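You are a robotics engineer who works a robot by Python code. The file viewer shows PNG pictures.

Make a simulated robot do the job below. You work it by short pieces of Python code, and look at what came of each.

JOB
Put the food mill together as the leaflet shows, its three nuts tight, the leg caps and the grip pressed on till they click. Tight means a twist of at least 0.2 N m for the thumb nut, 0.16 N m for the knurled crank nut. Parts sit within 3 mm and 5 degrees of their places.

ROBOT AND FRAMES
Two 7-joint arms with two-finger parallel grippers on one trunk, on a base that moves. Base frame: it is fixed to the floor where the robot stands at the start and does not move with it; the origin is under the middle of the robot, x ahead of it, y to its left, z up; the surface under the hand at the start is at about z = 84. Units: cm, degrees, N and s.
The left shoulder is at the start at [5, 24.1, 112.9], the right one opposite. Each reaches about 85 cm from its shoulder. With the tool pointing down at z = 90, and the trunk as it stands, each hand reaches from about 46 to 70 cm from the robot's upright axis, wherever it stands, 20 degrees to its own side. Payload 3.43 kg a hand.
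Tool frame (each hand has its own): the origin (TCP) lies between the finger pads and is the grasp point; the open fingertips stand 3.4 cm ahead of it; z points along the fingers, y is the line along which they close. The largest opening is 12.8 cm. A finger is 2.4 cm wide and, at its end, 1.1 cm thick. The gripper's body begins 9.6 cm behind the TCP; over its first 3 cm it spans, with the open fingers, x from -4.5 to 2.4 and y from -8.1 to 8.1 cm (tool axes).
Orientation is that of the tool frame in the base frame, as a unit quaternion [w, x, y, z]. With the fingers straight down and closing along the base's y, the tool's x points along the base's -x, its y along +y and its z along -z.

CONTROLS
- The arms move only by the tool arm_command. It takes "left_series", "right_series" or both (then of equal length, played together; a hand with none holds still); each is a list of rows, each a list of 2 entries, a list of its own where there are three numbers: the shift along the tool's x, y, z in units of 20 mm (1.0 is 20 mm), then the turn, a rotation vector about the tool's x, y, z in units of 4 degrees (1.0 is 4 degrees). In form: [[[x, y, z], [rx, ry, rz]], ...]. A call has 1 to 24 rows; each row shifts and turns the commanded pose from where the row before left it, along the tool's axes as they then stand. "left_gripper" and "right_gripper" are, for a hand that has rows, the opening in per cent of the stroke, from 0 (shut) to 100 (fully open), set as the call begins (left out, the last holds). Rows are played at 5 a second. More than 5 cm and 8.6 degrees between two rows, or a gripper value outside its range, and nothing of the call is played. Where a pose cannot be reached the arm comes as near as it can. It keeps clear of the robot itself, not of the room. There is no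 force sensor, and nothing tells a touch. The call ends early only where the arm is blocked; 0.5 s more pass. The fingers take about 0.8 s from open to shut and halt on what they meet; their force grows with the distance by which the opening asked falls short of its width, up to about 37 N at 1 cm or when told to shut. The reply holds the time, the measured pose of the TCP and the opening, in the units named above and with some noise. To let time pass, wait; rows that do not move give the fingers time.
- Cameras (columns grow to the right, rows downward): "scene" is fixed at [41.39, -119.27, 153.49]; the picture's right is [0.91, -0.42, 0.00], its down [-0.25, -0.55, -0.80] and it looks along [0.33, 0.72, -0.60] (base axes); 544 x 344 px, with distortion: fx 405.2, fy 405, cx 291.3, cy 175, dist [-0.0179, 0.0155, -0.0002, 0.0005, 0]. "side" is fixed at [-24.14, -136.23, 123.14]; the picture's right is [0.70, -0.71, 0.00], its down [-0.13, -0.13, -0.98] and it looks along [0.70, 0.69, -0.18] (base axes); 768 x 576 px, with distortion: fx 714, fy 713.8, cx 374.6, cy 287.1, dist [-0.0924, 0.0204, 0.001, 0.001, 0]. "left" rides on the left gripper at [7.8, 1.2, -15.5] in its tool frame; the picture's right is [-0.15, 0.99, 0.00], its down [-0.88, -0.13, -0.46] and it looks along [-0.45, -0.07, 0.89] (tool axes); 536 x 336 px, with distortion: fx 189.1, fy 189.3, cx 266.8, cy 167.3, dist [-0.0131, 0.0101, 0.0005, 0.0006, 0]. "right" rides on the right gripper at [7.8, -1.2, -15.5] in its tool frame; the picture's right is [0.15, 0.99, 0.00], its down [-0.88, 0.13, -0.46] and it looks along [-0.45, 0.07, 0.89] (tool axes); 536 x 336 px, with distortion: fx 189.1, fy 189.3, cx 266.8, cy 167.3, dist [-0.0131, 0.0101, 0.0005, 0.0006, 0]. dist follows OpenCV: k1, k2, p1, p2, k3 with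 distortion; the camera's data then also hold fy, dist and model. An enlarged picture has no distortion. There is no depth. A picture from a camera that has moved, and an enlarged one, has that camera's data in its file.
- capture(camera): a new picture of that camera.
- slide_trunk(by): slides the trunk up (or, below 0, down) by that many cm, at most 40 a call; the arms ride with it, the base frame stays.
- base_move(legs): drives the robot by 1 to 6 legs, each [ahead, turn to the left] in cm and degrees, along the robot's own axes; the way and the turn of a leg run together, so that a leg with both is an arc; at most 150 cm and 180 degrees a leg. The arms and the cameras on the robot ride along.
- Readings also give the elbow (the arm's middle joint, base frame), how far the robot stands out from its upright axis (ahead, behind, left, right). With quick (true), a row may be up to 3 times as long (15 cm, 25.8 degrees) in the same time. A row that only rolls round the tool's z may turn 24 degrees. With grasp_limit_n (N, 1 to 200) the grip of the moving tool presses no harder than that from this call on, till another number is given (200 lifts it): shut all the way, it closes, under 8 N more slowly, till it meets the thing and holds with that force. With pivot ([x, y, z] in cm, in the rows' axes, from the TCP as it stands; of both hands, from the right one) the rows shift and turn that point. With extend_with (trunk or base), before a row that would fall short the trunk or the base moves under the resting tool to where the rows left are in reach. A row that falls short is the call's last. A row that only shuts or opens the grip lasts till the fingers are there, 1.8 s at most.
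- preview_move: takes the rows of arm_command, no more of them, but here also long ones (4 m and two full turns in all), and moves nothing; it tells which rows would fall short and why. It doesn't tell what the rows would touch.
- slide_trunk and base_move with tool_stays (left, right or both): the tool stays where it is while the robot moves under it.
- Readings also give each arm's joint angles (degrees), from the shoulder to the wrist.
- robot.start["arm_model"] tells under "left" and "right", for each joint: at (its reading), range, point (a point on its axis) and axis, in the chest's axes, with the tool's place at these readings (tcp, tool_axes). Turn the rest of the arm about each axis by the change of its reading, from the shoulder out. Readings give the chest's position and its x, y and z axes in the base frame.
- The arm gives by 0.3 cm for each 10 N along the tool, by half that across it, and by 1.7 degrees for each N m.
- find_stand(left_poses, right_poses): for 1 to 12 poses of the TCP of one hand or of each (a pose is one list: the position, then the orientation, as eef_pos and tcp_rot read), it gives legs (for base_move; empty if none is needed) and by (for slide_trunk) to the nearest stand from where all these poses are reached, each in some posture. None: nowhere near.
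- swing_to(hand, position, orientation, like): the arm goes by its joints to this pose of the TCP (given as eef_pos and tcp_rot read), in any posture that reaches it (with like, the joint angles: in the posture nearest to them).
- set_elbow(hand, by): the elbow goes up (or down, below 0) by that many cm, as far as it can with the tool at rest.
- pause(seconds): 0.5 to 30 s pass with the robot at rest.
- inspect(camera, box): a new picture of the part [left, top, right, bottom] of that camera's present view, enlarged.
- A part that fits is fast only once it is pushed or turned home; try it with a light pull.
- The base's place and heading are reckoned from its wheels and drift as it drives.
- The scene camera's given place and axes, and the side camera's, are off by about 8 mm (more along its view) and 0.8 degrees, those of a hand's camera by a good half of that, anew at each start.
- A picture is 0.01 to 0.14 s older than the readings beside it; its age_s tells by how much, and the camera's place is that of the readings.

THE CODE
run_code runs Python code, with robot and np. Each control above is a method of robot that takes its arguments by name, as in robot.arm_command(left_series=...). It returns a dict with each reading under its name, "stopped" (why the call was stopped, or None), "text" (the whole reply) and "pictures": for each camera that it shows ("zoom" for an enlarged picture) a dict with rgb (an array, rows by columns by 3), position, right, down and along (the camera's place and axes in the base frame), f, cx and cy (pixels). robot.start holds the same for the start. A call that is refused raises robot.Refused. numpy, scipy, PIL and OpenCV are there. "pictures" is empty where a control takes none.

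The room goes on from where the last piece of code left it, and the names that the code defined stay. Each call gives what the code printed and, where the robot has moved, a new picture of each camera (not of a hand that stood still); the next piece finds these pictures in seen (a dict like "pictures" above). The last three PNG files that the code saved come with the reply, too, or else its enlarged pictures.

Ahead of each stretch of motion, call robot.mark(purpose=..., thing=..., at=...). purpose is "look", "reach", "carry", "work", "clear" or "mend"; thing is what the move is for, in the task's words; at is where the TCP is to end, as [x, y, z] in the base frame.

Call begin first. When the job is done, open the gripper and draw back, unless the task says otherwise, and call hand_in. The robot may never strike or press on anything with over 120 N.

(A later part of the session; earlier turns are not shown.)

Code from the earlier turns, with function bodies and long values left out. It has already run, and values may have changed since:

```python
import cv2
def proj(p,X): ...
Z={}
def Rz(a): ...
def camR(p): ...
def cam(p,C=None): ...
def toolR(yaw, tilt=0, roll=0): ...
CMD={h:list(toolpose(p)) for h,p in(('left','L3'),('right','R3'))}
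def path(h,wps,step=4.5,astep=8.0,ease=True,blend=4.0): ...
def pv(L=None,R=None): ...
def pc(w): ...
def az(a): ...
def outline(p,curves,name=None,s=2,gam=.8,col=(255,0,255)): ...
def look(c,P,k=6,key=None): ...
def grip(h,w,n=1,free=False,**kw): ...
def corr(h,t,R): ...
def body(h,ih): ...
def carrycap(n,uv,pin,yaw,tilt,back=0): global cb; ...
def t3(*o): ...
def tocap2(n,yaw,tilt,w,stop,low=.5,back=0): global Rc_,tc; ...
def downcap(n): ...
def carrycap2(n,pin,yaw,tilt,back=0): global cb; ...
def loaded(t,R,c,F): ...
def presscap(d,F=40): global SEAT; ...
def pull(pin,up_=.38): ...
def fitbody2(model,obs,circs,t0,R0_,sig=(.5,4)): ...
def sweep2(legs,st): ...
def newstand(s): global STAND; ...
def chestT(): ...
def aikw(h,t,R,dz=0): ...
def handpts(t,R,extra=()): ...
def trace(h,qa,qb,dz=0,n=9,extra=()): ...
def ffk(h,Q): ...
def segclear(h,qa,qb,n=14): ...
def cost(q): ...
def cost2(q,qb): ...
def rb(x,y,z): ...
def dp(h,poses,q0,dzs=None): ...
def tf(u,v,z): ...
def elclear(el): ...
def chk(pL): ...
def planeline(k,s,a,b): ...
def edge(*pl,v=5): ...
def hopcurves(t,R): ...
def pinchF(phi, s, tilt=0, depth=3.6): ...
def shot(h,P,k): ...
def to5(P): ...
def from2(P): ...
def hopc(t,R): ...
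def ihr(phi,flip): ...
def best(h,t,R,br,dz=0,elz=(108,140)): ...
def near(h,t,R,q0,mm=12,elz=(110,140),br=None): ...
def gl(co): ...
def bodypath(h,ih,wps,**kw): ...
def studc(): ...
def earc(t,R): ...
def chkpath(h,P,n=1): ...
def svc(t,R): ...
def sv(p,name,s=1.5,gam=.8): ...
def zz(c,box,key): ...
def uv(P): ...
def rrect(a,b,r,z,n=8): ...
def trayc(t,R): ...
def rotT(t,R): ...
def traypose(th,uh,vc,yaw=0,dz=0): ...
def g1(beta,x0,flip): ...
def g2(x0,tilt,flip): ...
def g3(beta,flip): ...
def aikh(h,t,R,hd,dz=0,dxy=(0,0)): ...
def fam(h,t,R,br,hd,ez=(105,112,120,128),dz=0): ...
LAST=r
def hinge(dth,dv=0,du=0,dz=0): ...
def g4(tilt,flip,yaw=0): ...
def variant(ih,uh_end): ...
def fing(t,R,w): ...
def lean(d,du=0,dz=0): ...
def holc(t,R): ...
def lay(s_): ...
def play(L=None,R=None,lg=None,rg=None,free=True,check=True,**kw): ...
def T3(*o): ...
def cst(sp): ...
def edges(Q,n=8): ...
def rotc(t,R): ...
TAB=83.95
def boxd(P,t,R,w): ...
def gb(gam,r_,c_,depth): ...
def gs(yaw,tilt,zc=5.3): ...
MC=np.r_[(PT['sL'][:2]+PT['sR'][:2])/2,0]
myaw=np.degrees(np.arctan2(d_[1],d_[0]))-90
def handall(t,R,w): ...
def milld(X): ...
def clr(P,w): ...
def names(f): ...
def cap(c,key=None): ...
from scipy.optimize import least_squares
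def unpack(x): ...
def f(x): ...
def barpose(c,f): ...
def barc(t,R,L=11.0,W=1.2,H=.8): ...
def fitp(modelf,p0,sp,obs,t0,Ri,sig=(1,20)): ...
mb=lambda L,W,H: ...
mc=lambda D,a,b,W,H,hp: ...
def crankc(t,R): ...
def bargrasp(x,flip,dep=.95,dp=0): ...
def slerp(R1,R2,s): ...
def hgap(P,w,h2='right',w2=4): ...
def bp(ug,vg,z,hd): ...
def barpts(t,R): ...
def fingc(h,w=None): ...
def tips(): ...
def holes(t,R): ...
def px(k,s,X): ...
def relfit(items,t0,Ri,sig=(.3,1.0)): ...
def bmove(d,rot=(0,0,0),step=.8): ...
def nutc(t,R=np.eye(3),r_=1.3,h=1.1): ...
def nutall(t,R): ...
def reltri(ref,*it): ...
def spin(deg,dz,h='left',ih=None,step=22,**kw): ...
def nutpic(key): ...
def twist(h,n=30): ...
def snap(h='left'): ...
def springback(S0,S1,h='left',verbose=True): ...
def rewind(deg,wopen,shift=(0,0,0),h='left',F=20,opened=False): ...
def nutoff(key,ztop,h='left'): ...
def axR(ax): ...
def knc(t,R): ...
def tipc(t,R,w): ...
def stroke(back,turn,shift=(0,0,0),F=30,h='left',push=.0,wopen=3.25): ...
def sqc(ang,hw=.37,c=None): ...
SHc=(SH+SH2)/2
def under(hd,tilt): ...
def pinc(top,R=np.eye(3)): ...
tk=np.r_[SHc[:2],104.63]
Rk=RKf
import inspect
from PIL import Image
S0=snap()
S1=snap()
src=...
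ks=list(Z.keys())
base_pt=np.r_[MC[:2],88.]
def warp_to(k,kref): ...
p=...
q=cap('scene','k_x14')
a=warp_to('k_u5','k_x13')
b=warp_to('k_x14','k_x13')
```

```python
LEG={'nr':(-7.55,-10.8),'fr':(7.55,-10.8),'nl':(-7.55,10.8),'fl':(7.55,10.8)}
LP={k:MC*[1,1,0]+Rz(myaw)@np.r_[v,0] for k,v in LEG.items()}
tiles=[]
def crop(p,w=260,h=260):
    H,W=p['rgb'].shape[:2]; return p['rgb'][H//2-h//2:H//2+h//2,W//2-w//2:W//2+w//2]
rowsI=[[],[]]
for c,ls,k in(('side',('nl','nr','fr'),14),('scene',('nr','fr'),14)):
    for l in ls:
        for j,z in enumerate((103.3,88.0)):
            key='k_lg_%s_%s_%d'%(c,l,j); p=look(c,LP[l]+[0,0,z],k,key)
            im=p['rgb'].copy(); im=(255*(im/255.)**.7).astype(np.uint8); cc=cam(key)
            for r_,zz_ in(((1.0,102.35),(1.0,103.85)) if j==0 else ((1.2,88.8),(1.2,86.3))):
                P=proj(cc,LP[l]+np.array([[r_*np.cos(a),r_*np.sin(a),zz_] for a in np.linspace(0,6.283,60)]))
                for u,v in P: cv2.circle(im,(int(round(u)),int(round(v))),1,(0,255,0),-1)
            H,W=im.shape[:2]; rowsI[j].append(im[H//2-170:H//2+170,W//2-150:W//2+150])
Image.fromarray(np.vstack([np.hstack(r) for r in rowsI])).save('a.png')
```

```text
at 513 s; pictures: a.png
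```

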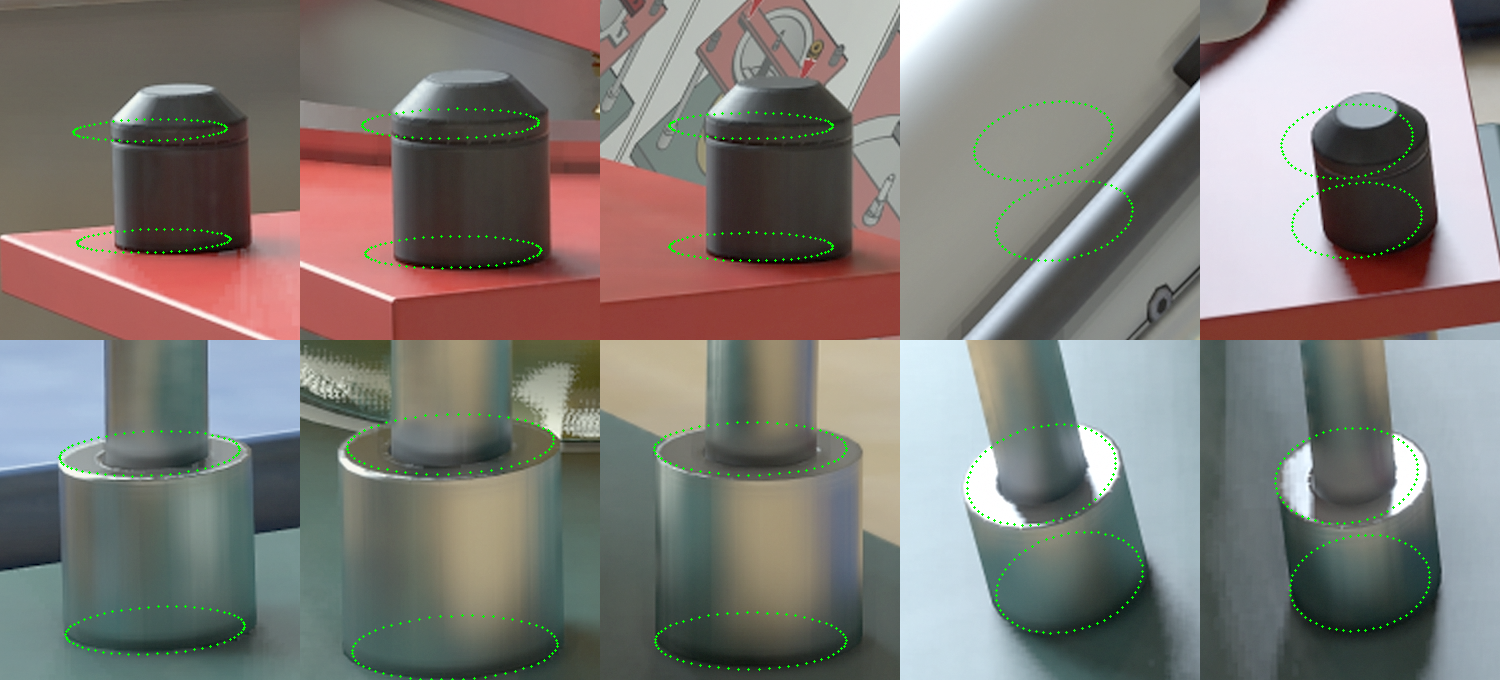

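```python
a,A=CMD['left']; U=Rz(myaw)@np.array([1.,0,0])
t=a-0.33*U
robot.mark(purpose='mend',thing='mill top, leaned by the crank nut twist',at=[float(x) for x in t])
r=grip('left',0,n=2,grasp_limit_n=16)
r=play(L=[(a-0.17*U,A),(t,A)],free=False)
def legview(tag):
    rowsI=[[],[]]
    for c,ls,k in(('side',('nl','nr','fr'),14),('scene',('nr','fr'),14)):
        for l in ls:
            for j,z in enumerate((103.3,88.0)):
                key='k_%s_%s_%s_%d'%(tag,c,l,j); p=look(c,LP[l]+[0,0,z],k,key)
                im=p['rgb'].copy(); im=(255*(im/255.)**.7).astype(np.uint8); cc=cam(key)
                for r_,zz_ in(((.9,102.35),(.9,103.85)) if j==0 else ((1.25,88.8),(1.25,86.3))):
                    P=proj(cc,LP[l]+np.array([[r_*np.cos(a),r_*np.sin(a),zz_] for a in np.linspace(0,6.283,60)]))
                    for u,v in P: cv2.circle(im,(int(round(u)),int(round(v))),1,(0,255,0),-1)
                H,W=im.shape[:2]; rowsI[j].append(im[H//2-170:H//2+170,W//2-150:W//2+150])
    Image.fromarray(np.vstack([np.hstack(r) for r in rowsI])).save('a.png')
legview('lg2')
p=look('side',SHc,14,'k_x15'); Image.fromarray(p['rgb']).save('b.png')
```

```text
left t=514 at [ 54.5  -36.48 108.25] err [ 0.01 -0.12 -0.13] [ 0.08 -0.04 -0.02] w 2.48 q [104, 31, -85, 105, -75, 99, -84] el [ 54  -7 127] chest 119.85 
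left t=515 at [ 54.3  -36.43 108.25] err [ 0.13 -0.13 -0.13] [ 0.04 -0.06  0.07] w 2.48 q [104, 32, -85, 105, -75, 99, -84] el [ 54  -7 127] chest 119.85
at 515 s; pictures: scene, left, side, a.png, b.png
```

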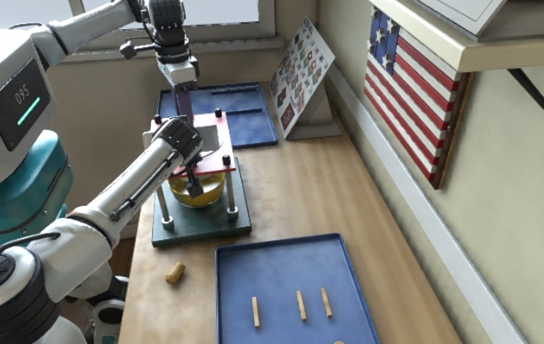

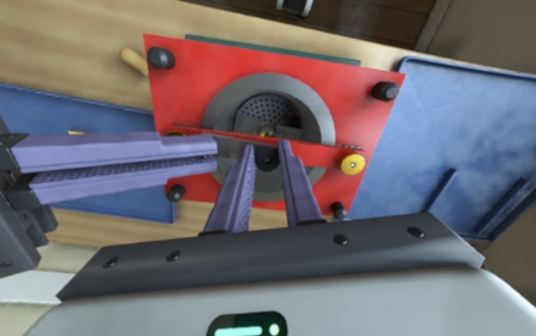

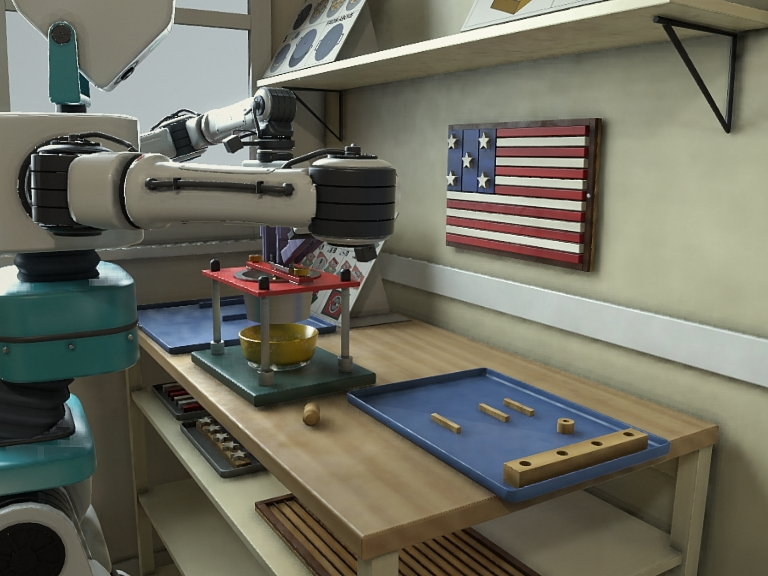

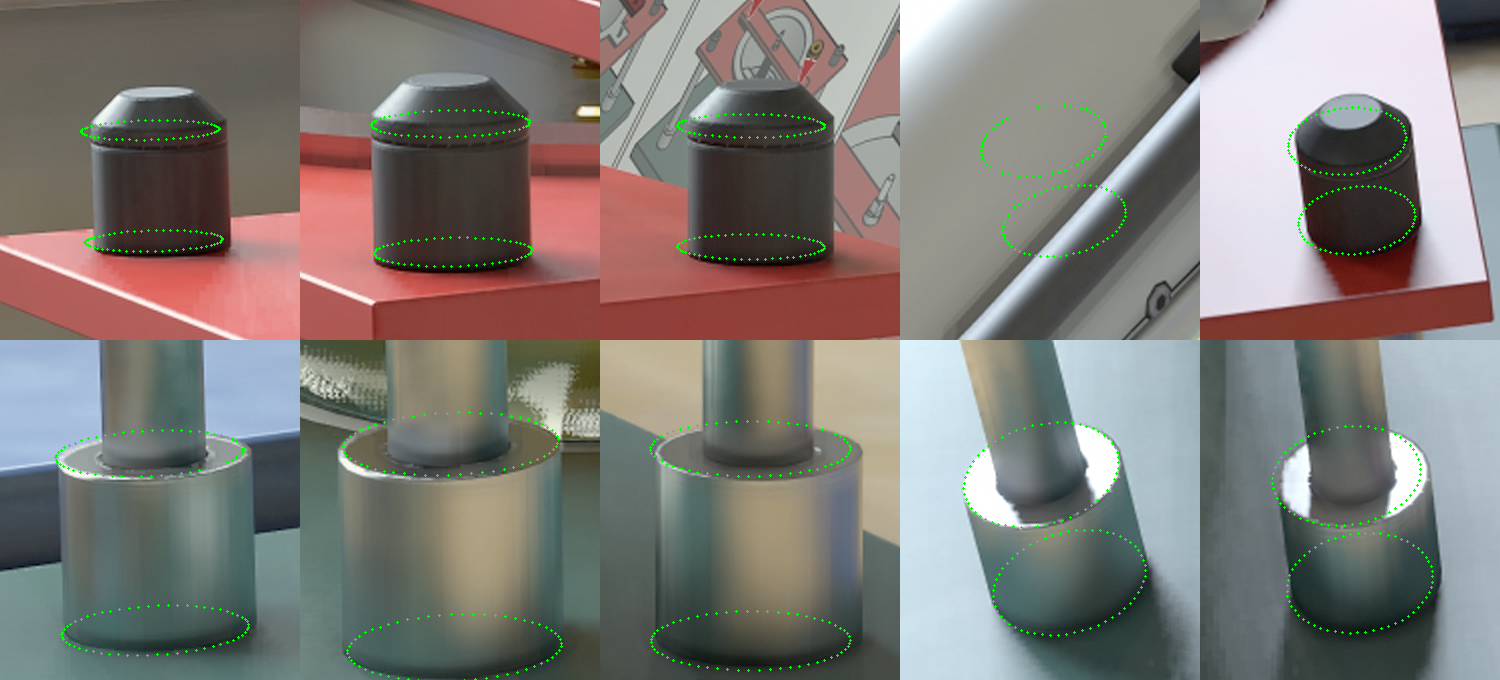

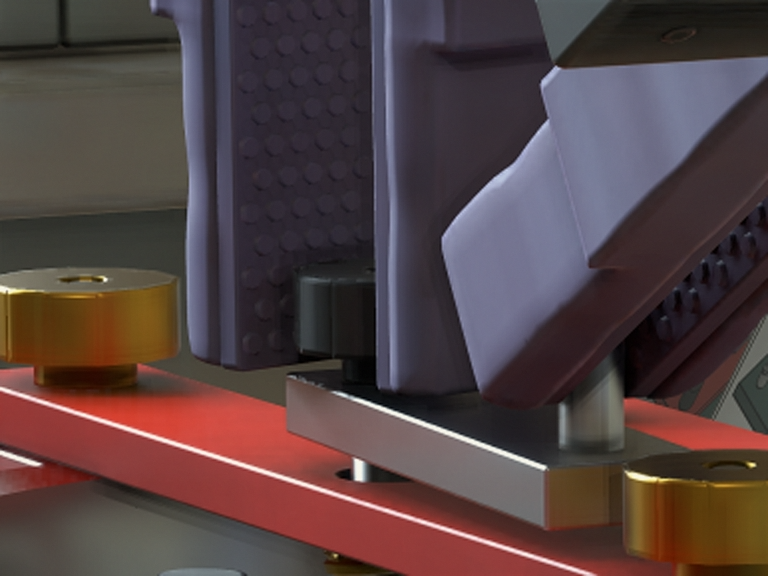

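```python
G0=tf(56.2,-46.7,TAB+1.25)
p=look('scene',G0,14,'k_y1'); q=look('side',G0,18,'k_y2')
outline(p,[],'a.png',s=2,gam=.8); outline(q,[],'b.png',s=1.4,gam=.8)
```

```text
at 515 s; pictures: a.png, b.png
```

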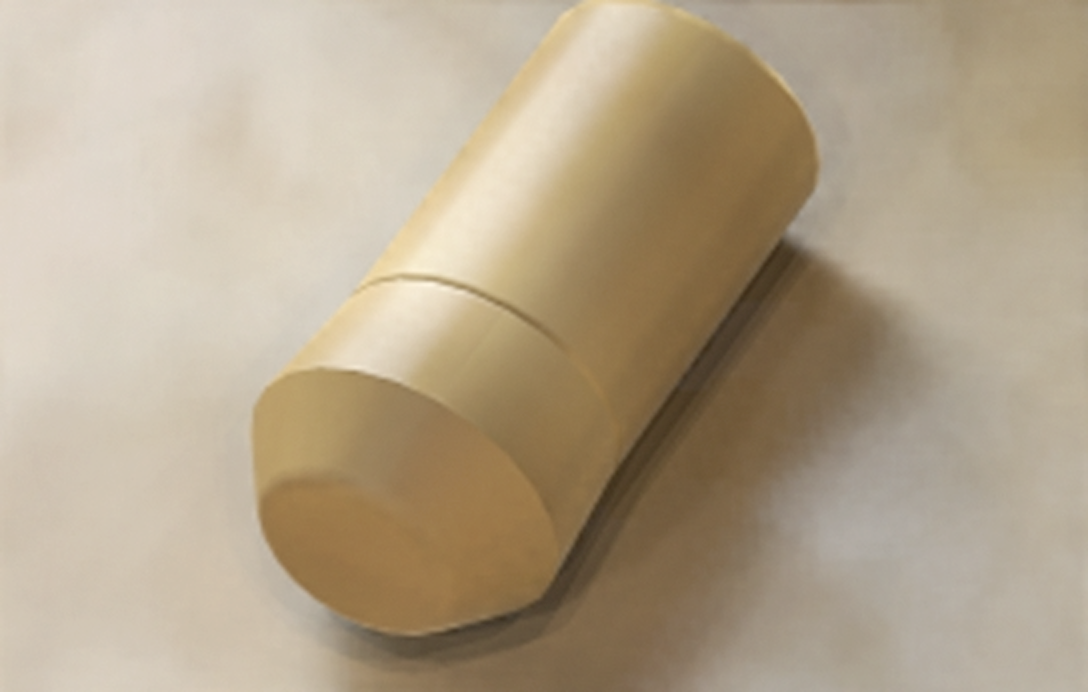

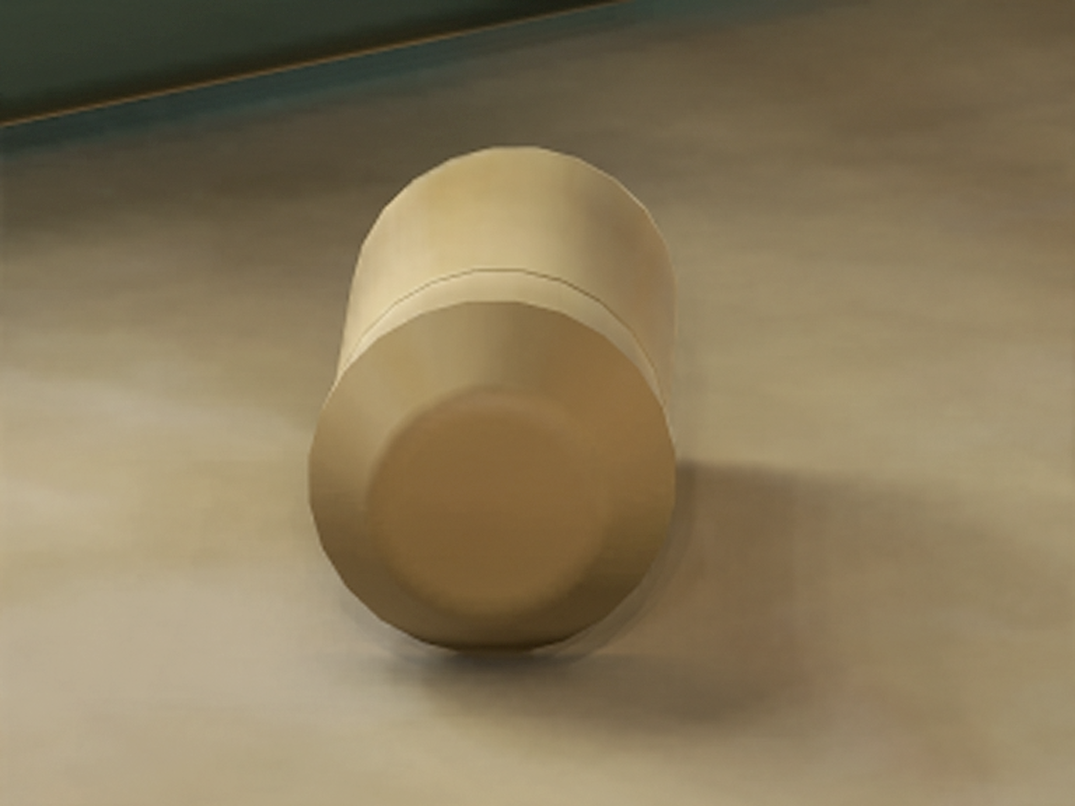

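```python
obsG={('k_y1',2):{0:[(575,3),(680,10),(740,42),(790,92),(815,140),(818,175),(810,200)],1:[(360,288),(400,275),(450,281),(500,303),(550,340),(590,385)],2:[(253,420),(275,383),(320,368),(380,375),(440,400),(500,448),(545,510),(555,560),(540,598)],3:[(258,510),(290,483),(330,480),(420,635),(350,622),(290,575)]},
('k_y2',1.4):{0:[(360,255),(385,205),(430,170),(500,147),(545,149),(600,172),(650,220),(674,285)],1:[(352,362),(400,305),(450,278),(500,269),(560,281),(610,315),(650,365)],2:[(309,480),(330,400),(385,335),(480,302),(560,315),(630,360),(668,425),(675,490),(650,570),(580,632),(490,652),(400,625),(330,550)],3:[(368,505),(400,425),(490,390),(575,420),(610,505),(575,585),(490,617),(400,580)]}}
TH=np.linspace(0,2*np.pi,181)
def ringp(t,R,s,r,n=None):
    th=TH if n is None else np.linspace(0,2*np.pi,n)
    return t+np.c_[r*np.cos(th),r*np.sin(th),np.full(len(th),s)]@R.T
def dpoly(P,q):
    A=P[:-1];B=P[1:];d=B-A; s=np.clip(((q-A)*d).sum(1)/((d*d).sum(1)+1e-12),0,1); return np.linalg.norm(A+d*s[:,None]-q,axis=1).min()
def gpose(x): return x[:3],axR([np.cos(x[3])*np.cos(x[4]),np.sin(x[3])*np.cos(x[4]),np.sin(x[4])])
def fG(x):
    t,R=gpose(x); S=[0,*x[5:8]]; Rr=x[8:12]; o=[]
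    for i,((k,s),d) in enumerate(obsG.items()):
        c=cam(k); off=x[12:14] if i else np.zeros(2)
        for j,pts in d.items():
            P=proj(c,ringp(t,R,S[j],Rr[j]))+off
            o+=[dpoly(P,(np.array(q)+.5)/s-.5) for q in pts]
    return np.r_[o,x[12:14]/8,(t[2]+S[2]*R[2,2]-Rr[2]-TAB)/.1]
x0=np.r_[G0+2.2*az(45),np.radians(225),0.02,3.2,4.2,4.8,1.15,1.2,1.25,.8,0,0]
s=least_squares(fG,x0,loss='soft_l1'); x=s.x
tG,RG=gpose(x); GS=np.r_[0,x[5:8]]; GR=x[8:12]
print(tG,uv(tG),np.degrees(x[3:5]),GS,GR,x[12:],np.abs(s.fun).mean())
outline(Z['k_y1'],[ringp(tG,RG,a,b,50) for a,b in zip(GS,GR)],'a.png',s=2); outline(Z['k_y2'],[ringp(tG,RG,a,b,50) for a,b in zip(GS,GR)],'b.png',s=1.4)
```

```text
[ 44.68 -56.93  85.05] [[ 57.13 -44.43  85.05]] [227.43   2.91] [0.   2.97 4.   4.64] [1.19 1.17 1.28 0.84] [0.09 0.04] 0.8496810513119519
at 515 s; pictures: a.png, b.png
```

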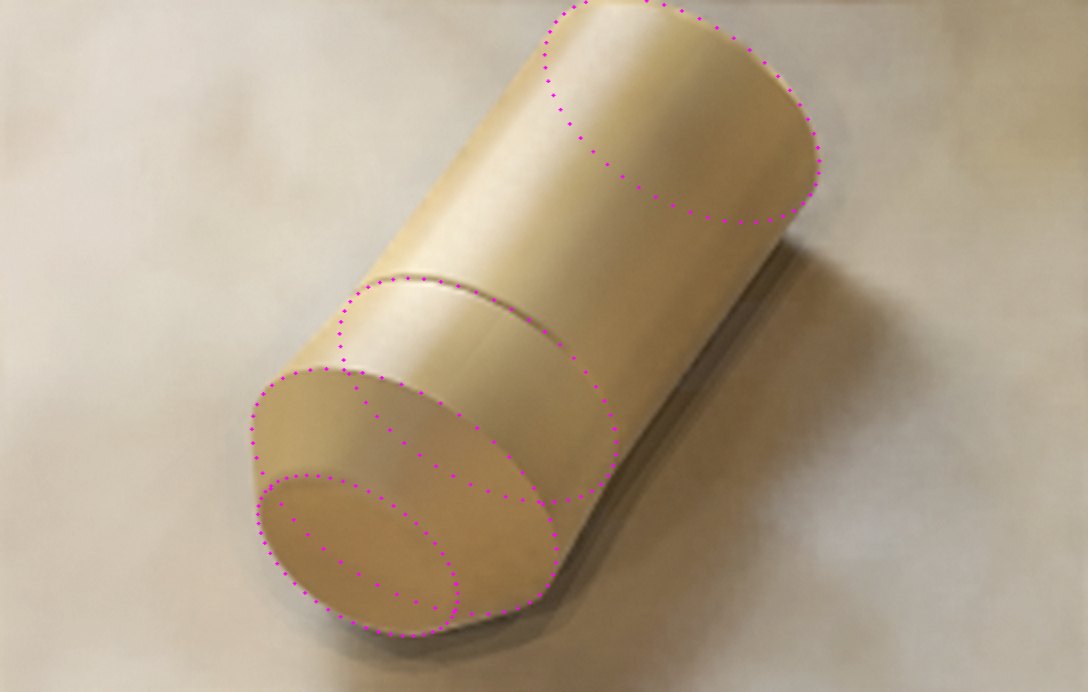

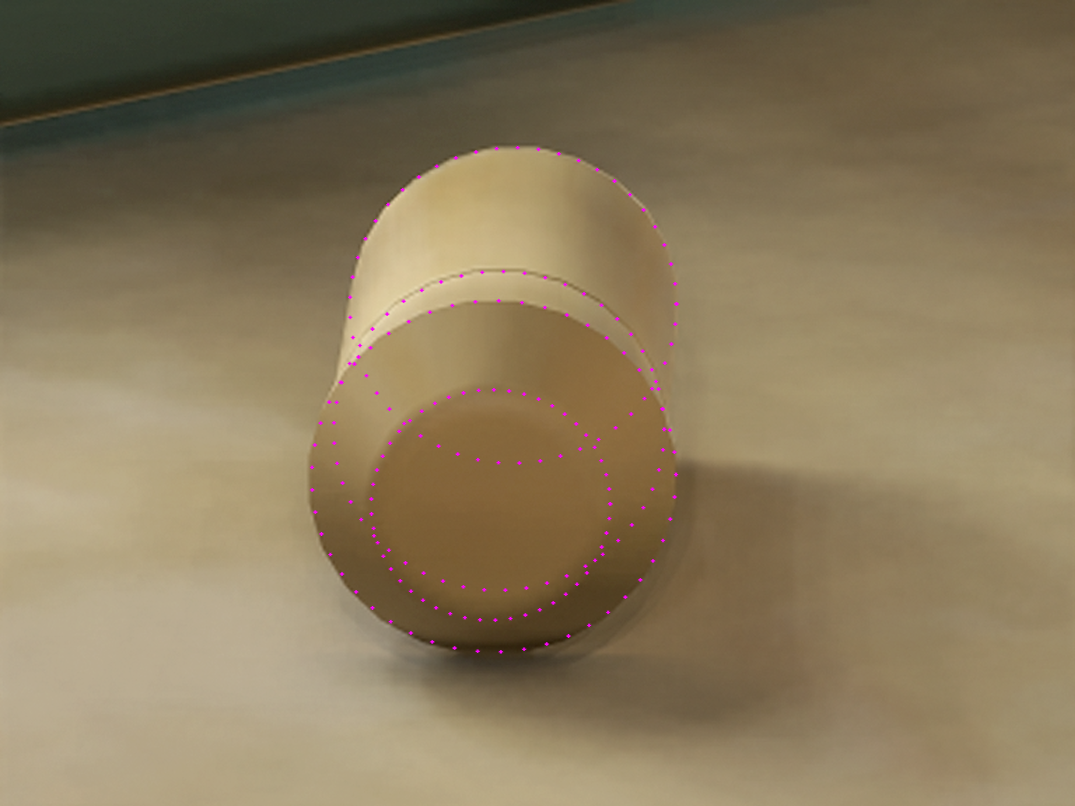

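```python
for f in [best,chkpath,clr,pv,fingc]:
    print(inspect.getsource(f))
tG[2]=TAB+1.19; RG=axR([np.cos(np.radians(227.4)),np.sin(np.radians(227.4)),0.024])
PINc=np.array([53.13,-42.1,107.44])
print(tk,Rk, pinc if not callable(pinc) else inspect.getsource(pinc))
```

```text
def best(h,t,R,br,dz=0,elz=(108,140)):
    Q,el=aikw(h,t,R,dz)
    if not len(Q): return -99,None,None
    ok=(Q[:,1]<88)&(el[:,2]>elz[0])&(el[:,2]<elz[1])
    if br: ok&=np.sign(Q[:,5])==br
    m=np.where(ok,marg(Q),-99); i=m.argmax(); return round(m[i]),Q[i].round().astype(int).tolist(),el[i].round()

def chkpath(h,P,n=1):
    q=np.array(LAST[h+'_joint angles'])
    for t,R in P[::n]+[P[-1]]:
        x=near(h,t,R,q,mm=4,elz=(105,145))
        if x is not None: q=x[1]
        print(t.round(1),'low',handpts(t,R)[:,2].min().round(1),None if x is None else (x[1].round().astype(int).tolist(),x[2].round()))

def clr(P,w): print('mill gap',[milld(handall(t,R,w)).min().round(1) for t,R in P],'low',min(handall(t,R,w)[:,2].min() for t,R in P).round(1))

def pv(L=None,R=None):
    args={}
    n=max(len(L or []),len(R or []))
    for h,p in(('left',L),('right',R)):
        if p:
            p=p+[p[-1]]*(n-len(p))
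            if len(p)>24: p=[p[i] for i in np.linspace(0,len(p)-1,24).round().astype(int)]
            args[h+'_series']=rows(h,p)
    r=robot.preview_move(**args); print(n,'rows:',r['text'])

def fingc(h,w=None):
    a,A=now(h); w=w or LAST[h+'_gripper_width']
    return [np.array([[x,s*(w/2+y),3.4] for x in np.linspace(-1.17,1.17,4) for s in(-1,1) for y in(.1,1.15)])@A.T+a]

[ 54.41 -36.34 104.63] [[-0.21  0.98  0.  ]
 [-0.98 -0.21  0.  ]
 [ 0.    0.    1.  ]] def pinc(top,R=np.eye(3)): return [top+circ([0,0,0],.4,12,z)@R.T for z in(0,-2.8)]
at 515 s; pictures: none, as the robot has not moved
```

```python
def pickpose(theta,top,s=2.05,low=.25):
    hd=47.4; R=under(hd,theta) if top else toolR(hd,theta)
    cs=np.array([[x,0,3.4] for x in(-1.2,1.2)])@R.T; c=cs[cs[:,2].argmin()]
    P=tG+RG[:,2]*s; P[2]=TAB+low
    return P-c,R
for th in (35,45,55):
    for top in(0,1):
        t,R=pickpose(th,top); ih=(R.T@(tG-t),R.T@RG)
        print('theta',th,'top',top,t.round(1),best('right',t,R,-1,elz=(100,140)))
        for hd in(10,25,45,65,80,95):
            R2=toolR(hd,90-th) if top else under(hd,90-th)
            t2=PINc+[0,0,.5]-R2@ih[0]
            print('     place hd',hd,(R2@ih[1])[:,2].round(2),best('right',t2,R2,-1,elz=(100,140)))
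print(LAST['right_joint angles'],robot.start['arm_model']['right']['range'])
```

```text
Traceback (most recent call last):
  File "code280", line 9, in <module>
    print('theta',th,'top',top,t.round(1),best('right',t,R,-1,elz=(100,140)))
                                          ~~~~^^^^^^^^^^^^^^^^^^^^^^^^^^^^^^
  File "code109", line 10, in best
    m=np.where(ok,marg(Q),-99); i=m.argmax(); return round(m[i]),Q[i].round().astype(int).tolist(),el[i].round()
                  ~~~~^^^
  File "code16", line 21, in marg
    def marg(Q,j=[0,1,2,4,5]): return np.minimum(Q-RG[:,0],RG[:,1]-Q)[:,j].min(1)
                                                 ~^~~~~~~~
ValueError: operands could not be broadcast together with shapes (144,7) (3,)
at 515 s; pictures: none, as the robot has not moved
```

```python
import types,dis
RGp=RG.copy()
print(robot.start['arm_model']['left']['range'],robot.start['arm_model']['right']['range'])
RG=np.array(robot.start['arm_model']['right']['range'],float)
used={}
def gl(co):
    o={i.argval for i in dis.get_instructions(co) if i.opname=='LOAD_GLOBAL'}
    for c in co.co_consts:
        if isinstance(c,types.CodeType): o|=gl(c)
    return o
G_=globals()
for n,f in list(G_.items()):
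    if isinstance(f,types.FunctionType) and f.__globals__ is G_:
        for g in gl(f.__code__): used.setdefault(g,[]).append(n)
for n in ['RG','TH','GS','GR','G0','LEG','LP','U','tG','P','x','s','ks','src','crop','obsG','ringp','dpoly','gpose','fG','tiles','rowsI','PINc','S0','S1','warp_to','gl','used','ims','sh','X','a','A','c','t','R','ih','th','top','hd','n','p','q','r','k']:
    if n in used: print(n,used[n])
```

```text
[[-66.0, 170.0], [-23.0, 147.0], [-147.0, 147.0], [2.0, 144.0], [-164.0, 164.0], [-115.0, 115.0], [-172.0, 172.0]] [[-66.0, 170.0], [-23.0, 147.0], [-147.0, 147.0], [2.0, 144.0], [-164.0, 164.0], [-115.0, 115.0], [-172.0, 172.0]]
RG ['marg', 'pickpose']
TH ['ringp']
GR ['ihr']
LP ['legview']
tG ['pickpose']
s ['to5']
ks ['unpack']
obsG ['fG']
ringp ['fG']
dpoly ['fG']
gpose ['fG']
gl ['gl']
at 515 s; pictures: none, as the robot has not moved
```

```python
print('ihr' , used.get('ihr'), used.get('to5'), used.get('unpack'))
def pickpose(theta,top,s=2.05,low=.25):
    hd=47.4; R=under(hd,theta) if top else toolR(hd,theta)
    cs=np.array([[x,0,3.4] for x in(-1.2,1.2)])@R.T; c=cs[cs[:,2].argmin()]
    P=tG+RGp[:,2]*s; P[2]=TAB+low
    return P-c,R
for th in (35,45,55):
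    for top in(0,1):
        t,R=pickpose(th,top); ih=(R.T@(tG-t),R.T@RGp)
        print('theta',th,'top',top,t.round(1),best('right',t,R,-1,elz=(100,140)))
        for hd in(10,25,45,65,80,95):
            R2=toolR(hd,90-th) if top else under(hd,90-th)
            t2=PINc+[0,0,.5]-R2@ih[0]
            print('     place hd',hd,(R2@ih[1])[:,2].round(2),best('right',t2,R2,-1,elz=(100,140)))
print(LAST['right_joint angles'])
```

```text
ihr None None None
theta 35 top 0 [ 42.6 -59.2  87.7] (68, [51, 69, -76, 131, 67, -47, -3], array([ 11., -89., 112.]))
     place hd 10 [-0.02 -0.    1.  ] (41, [122, 18, -103, 137, 52, -73, -74], array([ 32., -74., 136.]))
     place hd 25 [-0.02 -0.01  1.  ] (52, [107, 33, -94, 139, 49, -63, -101], array([ 30., -81., 128.]))
     place hd 45 [-0.02 -0.02  1.  ] (65, [92, 44, -82, 132, 69, -48, -144], array([ 26., -85., 121.]))
     place hd 65 [-0.01 -0.02  1.  ] (64, [81, 44, -70, 118, 100, -51, 169], array([ 26., -85., 117.]))
     place hd 80 [-0.   -0.02  1.  ] (49, [73, 36, -60, 105, 111, -66, 146], array([ 29., -82., 113.]))
     place hd 95 [ 0.   -0.02  1.  ] (39, [80, 30, -67, 90, 125, -75, 125], array([ 32., -80., 116.]))
theta 35 top 1 [ 42.6 -59.2  87.7] (68, [51, 69, -76, 131, 67, -47, 177], array([ 11., -89., 112.]))
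     place hd 10 [-0.02 -0.    1.  ] (41, [122, 18, -103, 137, 52, -73, 106], array([ 32., -74., 136.]))
     place hd 25 [-0.02 -0.01  1.  ] (52, [107, 33, -94, 139, 49, -63, 79], array([ 30., -81., 128.]))
     place hd 45 [-0.02 -0.02  1.  ] (65, [92, 44, -82, 132, 69, -48, 36], array([ 26., -85., 121.]))
     place hd 65 [-0.01 -0.02  1.  ] (64, [81, 44, -70, 118, 100, -51, -11], array([ 26., -85., 117.]))
     place hd 80 [-0.   -0.02  1.  ] (49, [73, 36, -60, 105, 111, -66, -34], array([ 29., -82., 113.]))
     place hd 95 [ 0.   -0.02  1.  ] (39, [80, 30, -67, 90, 125, -75, -55], array([ 32., -80., 116.]))
theta 45 top 0 [ 42.2 -59.6  87.5] (75, [25, 72, -54, 130, 72, -36, -17], array([  6., -88., 110.]))
     place hd 10 [-0.02 -0.    1.  ] (42, [122, 19, -97, 130, 69, -71, -87], array([ 32., -74., 135.]))
     place hd 25 [-0.02 -0.01  1.  ] (52, [116, 30, -95, 131, 70, -61, -109], array([ 30., -79., 132.]))
     place hd 45 [-0.02 -0.02  1.  ] (60, [102, 38, -85, 126, 83, -55, -148], array([ 28., -83., 125.]))
     place hd 65 [-0.01 -0.02  1.  ] (59, [96, 39, -81, 114, 105, -55, 173], array([ 28., -84., 123.]))
     place hd 80 [-0.   -0.02  1.  ] (48, [91, 35, -76, 103, 116, -65, 149], array([ 30., -82., 121.]))
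     place hd 95 [ 0.   -0.02  1.  ] (39, [91, 29, -76, 90, 125, -75, 129], array([ 33., -80., 121.]))
theta 45 top 1 [ 42.2 -59.6  87.5] (75, [25, 72, -54, 130, 72, -36, 163], array([  6., -88., 110.]))
     place hd 10 [-0.02 -0.    1.  ] (42, [122, 19, -97, 130, 69, -71, 93], array([ 32., -74., 135.]))
     place hd 25 [-0.02 -0.01  1.  ] (52, [116, 30, -95, 131, 70, -61, 71], array([ 30., -79., 132.]))
     place hd 45 [-0.02 -0.02  1.  ] (60, [102, 38, -85, 126, 83, -55, 32], array([ 28., -83., 125.]))
     place hd 65 [-0.01 -0.02  1.  ] (59, [96, 39, -81, 114, 105, -55, -7], array([ 28., -84., 123.]))
     place hd 80 [-0.   -0.02  1.  ] (48, [91, 35, -76, 103, 116, -65, -31], array([ 30., -82., 121.]))
     place hd 95 [ 0.   -0.02  1.  ] (39, [91, 29, -76, 90, 125, -75, -51], array([ 33., -80., 121.]))
theta 55 top 0 [ 41.9 -60.   87.1] (73, [10, 74, -45, 126, 90, -23, -41], array([  4., -88., 110.]))
     place hd 10 [-0.02 -0.    1.  ] (41, [123, 18, -96, 121, 85, -70, -99], array([ 31., -74., 136.]))
     place hd 25 [-0.02 -0.01  1.  ] (49, [117, 26, -92, 122, 86, -66, -120], array([ 31., -78., 133.]))
     place hd 45 [-0.02 -0.02  1.  ] (55, [113, 32, -92, 118, 97, -58, -152], array([ 29., -80., 131.]))
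     place hd 65 [-0.01 -0.02  1.  ] (53, [108, 33, -89, 109, 111, -60, 174], array([ 30., -81., 128.]))
     place hd 80 [-0.   -0.02  1.  ] (46, [102, 30, -84, 100, 118, -68, 152], array([ 31., -80., 126.]))
     place hd 95 [ 0.   -0.02  1.  ] (38, [101, 25, -84, 89, 125, -77, 132], array([ 33., -78., 125.]))
theta 55 top 1 [ 41.9 -60.   87.1] (73, [10, 74, -45, 126, 90, -23, 139], array([  4., -88., 110.]))
     place hd 10 [-0.02 -0.    1.  ] (41, [123, 18, -96, 121, 85, -70, 81], array([ 31., -74., 136.]))
     place hd 25 [-0.02 -0.01  1.  ] (49, [117, 26, -92, 122, 86, -66, 60], array([ 31., -78., 133.]))
     place hd 45 [-0.02 -0.02  1.  ] (55, [113, 32, -92, 118, 97, -58, 28], array([ 29., -80., 131.]))
     place hd 65 [-0.01 -0.02  1.  ] (53, [108, 33, -89, 109, 111, -60, -6], array([ 30., -81., 128.]))
     place hd 80 [-0.   -0.02  1.  ] (46, [102, 30, -84, 100, 118, -68, -28], array([ 31., -80., 126.]))
     place hd 95 [ 0.   -0.02  1.  ] (38, [101, 25, -84, 89, 125, -77, -48], array([ 33., -78., 125.]))
[87.9, 43.1, -87.3, 107.3, 129.5, -44.0, -48.9]
at 515 s; pictures: none, as the robot has not moved
```

```python
tp,Rp=pickpose(45,0)
aR,AR=CMD['right']; aL,AL=CMD['left']; V=Rz(myaw)@np.array([0,1.,0])
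hov=tp-Rp[:,2]*3.2
PR=[(aR,AR)]*2+path('right',[(aR-AR[:,2]*9,AR,2.5),(np.array([43.,-62.5,104.]),slerp(AR,Rp,.6) if True else Rp),(hov-Rp[:,2]*3,Rp),(hov,Rp,2.5)],blend=5)
PL=[(aL,AL)]*2+path('left',[(aL+[0,0,5.5],AL,2.0),(aL+[0,0,6.5]+V*9,AL,3.)],blend=3)
clr(PR,4.6); chkpath('right',PR,2); pv(L=PL,R=PR)
print(len(PL),len(PR))
```

```text
mill gap [2.8, 2.8, 2.8, 2.9, 4.6, 6.0, 6.7, 8.2, 10.1, 11.6, 12.5, 10.7, 8.9, 8.1] low 86.5
[ 52.7 -44.3 107.9] low 105.2 ([87, 43, -86, 107, 128, -44, -48], array([ 27., -85., 119.]))
[ 52.5 -45.4 108.6] low 105.8 ([88, 45, -86, 108, 130, -45, -49], array([ 26., -85., 119.]))
[ 51.5 -50.1 111.2] low 108.4 ([88, 51, -81, 107, 134, -53, -52], array([ 23., -87., 119.]))
[ 47.5 -56.6 108.7] low 105.7 ([90, 67, -86, 117, 132, -52, -50], array([ 15., -89., 120.]))
[ 43.3 -61.6 103.6] low 100.4 ([85, 81, -88, 126, 123, -48, -46], array([  7., -90., 119.]))
[ 40.5 -62.7  95.9] low 92.6 ([98, 87, -116, 133, 105, -35, -38], array([  4., -89., 119.]))
[ 40.2 -61.8  90.5] low 87.2 ([92, 82, -123, 134, 84, -24, -21], array([  6., -90., 119.]))
[ 40.7 -61.3  89.7] low 86.5 ([84, 81, -116, 133, 80, -24, -18], array([  7., -90., 118.]))
14 rows: every row is in reach
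9 14
at 515 s; pictures: scene, side
```

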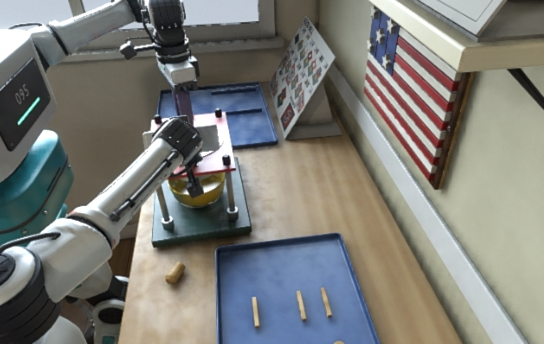

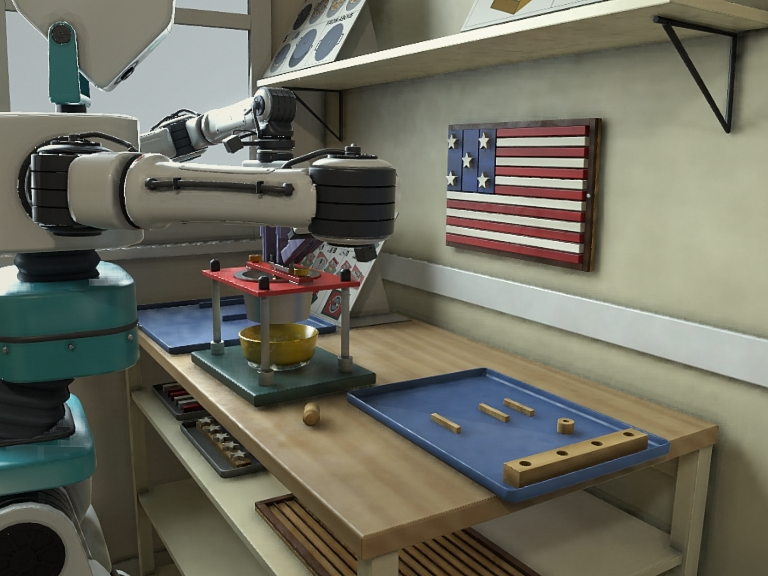

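```python
robot.mark(purpose='reach',thing='wooden grip',at=[float(x) for x in tp])
r=play(L=PL,R=PR,lg=pc(3.7),rg=pc(4.4),grasp_limit_n=200)
p=look('scene',tG+RGp[:,2]*2.3,8,'k_y3'); q=look('side',tG+RGp[:,2]*2.3+[0,0,1.5],10,'k_y4'); w=look('right',tG+RGp[:,2]*2.3,4,'k_y5')
gc=[ringp(tG,RGp,a,b,30) for a,b in zip(GS,GR)]+fingc('right')
A_=outline(p,gc,s=1.4); B_=outline(q,gc,s=1); Image.fromarray(np.hstack([A_[:480],B_[48:528]])).save('a.png'); outline(w,gc,'b.png',s=2)
p=look('side',SHc+[-.6,-2.8,0],8,'k_y6'); outline(p,[],'c.png',s=1.4)
```

```text
left t=519 at [ 56.18 -27.46 114.65] err [ 0.16  0.03 -0.23] [ 0.11 -0.06  0.07] w 3.68 q [116, 45, -87, 106, -66, 105, -94] el [ 50   1 130] chest 119.88 
right t=519 at [ 40.85 -61.25  89.64] err [ 0.14  0.   -0.07] [ 0.23 -0.12  0.17] w 4.39 q [70, 81, -100, 132, 81, -26, -20] el [  6 -90 117] chest 119.88
at 519 s; pictures: scene, right, left, side, a.png, b.png, c.png
```

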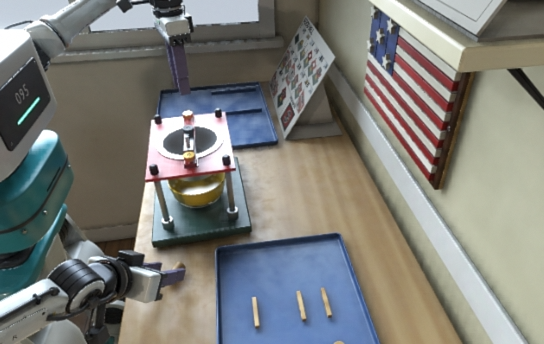

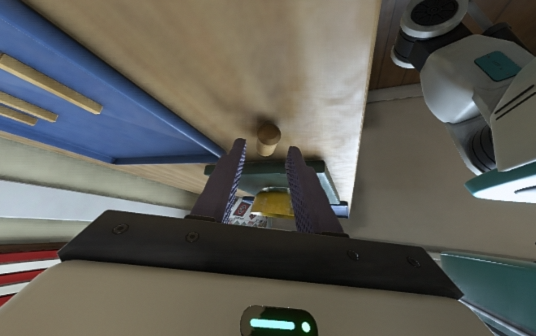

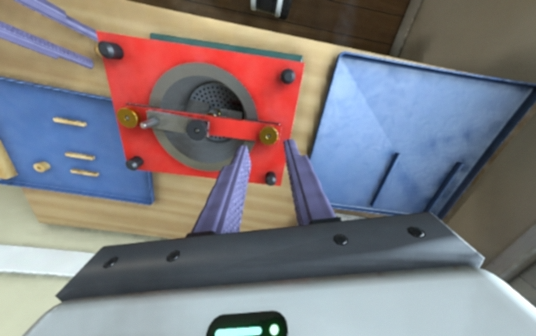

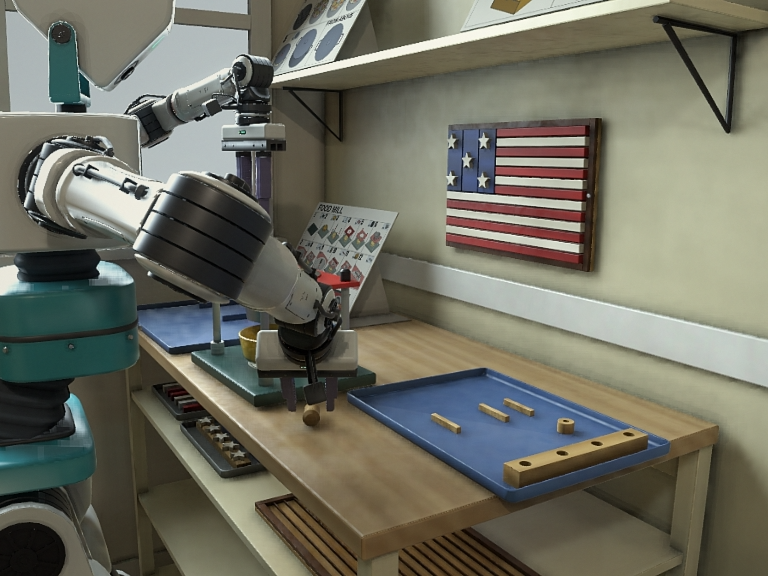

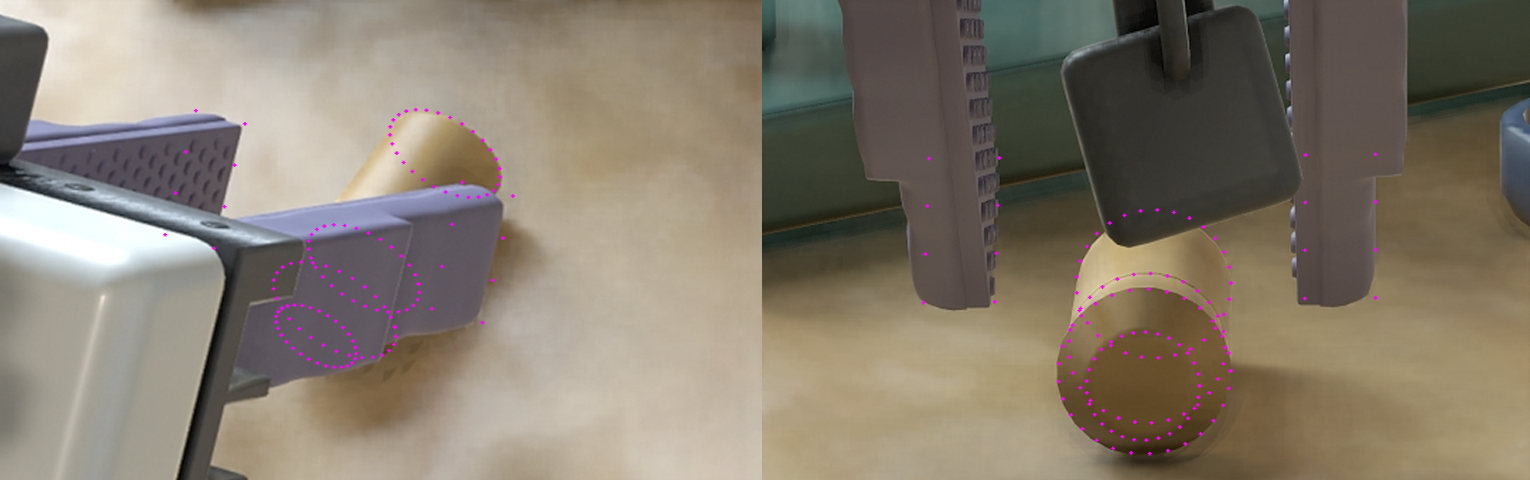

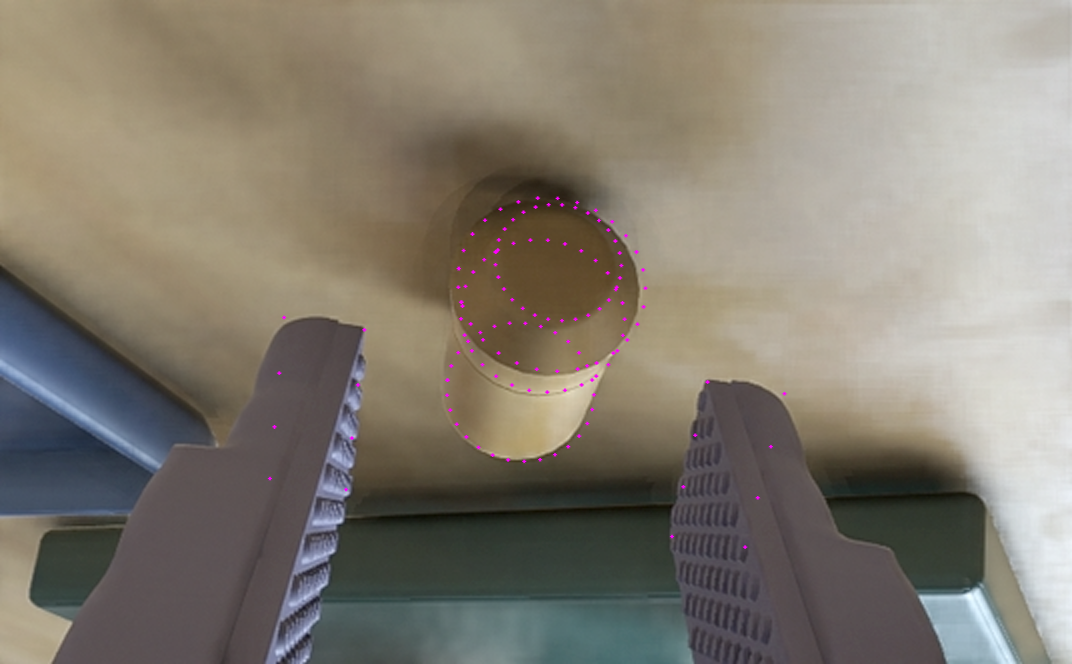

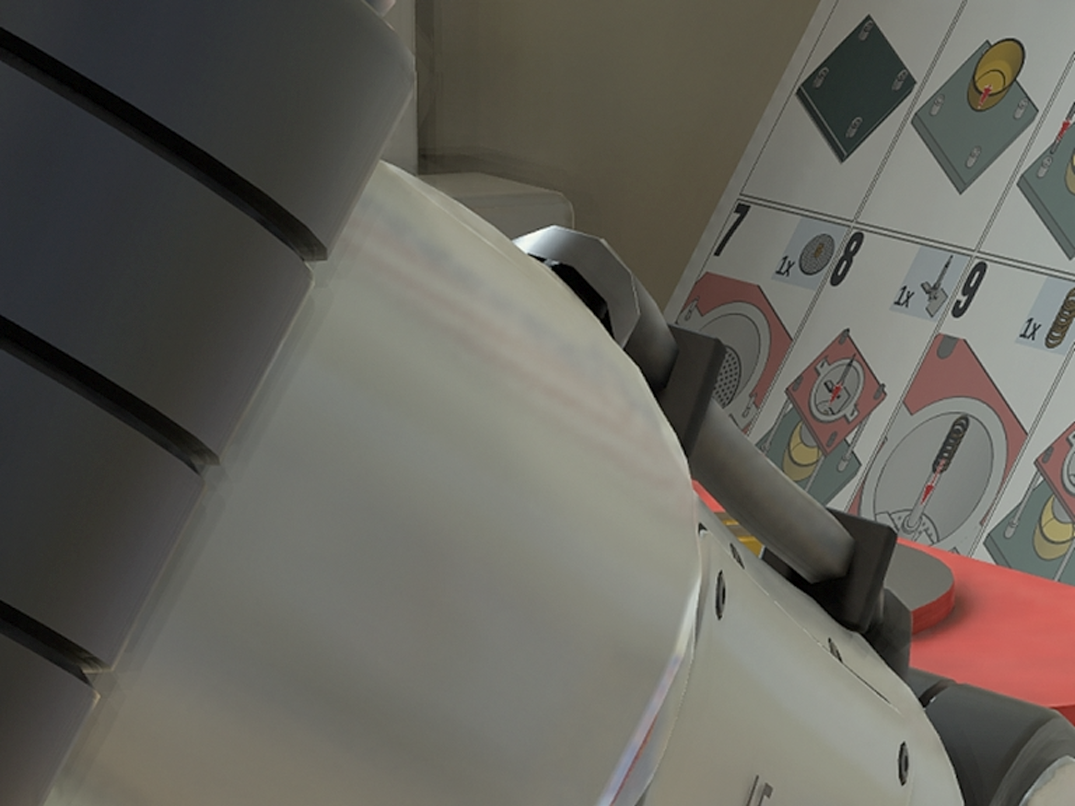

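```python
t,R=corr('right',tp+[0,0,.06]+0.04*az(-42.6),Rp)
r=play(R=path('right',[(t,R,1.4)]),free=False)
r=grip('right',0,n=2,grasp_limit_n=36)
q=look('side',tG+RGp[:,2]*2.3+[0,0,.5],14,'k_y7'); w=look('right',tG+RGp[:,2]*2.3,5,'k_y8'); p=look('scene',tG+RGp[:,2]*2.3,10,'k_y9')
gc=[ringp(tG,RGp,a,b,30) for a,b in zip(GS,GR)]+fingc('right')
A_=outline(p,gc,s=1.4); B_=outline(q,gc,s=1); Image.fromarray(np.hstack([A_[:480],B_[48:528]])).save('a.png'); outline(w,gc,'b.png',s=2)
p=look('scene',SHc+[-.6,-2.8,0],7,'k_y10'); outline(p,crankc(tk,Rk) if True else [],'c.png',s=2)
```

```text
right t=520 at [ 42.18 -59.55  87.6 ] err [-0.    0.07  0.04] [-0.01  0.11 -0.29] w 4.39 q [72, 75, -106, 130, 69, -24, -7] el [ 10 -90 116] chest 119.46 
right t=521 at [ 42.19 -59.56  87.62] err [0.   0.06 0.06] [-0.02  0.07 -0.29] w 2.24 q [72, 75, -106, 130, 69, -24, -7] el [ 10 -90 116] chest 119.46
at 521 s; pictures: scene, right, side, a.png, b.png, c.png
```

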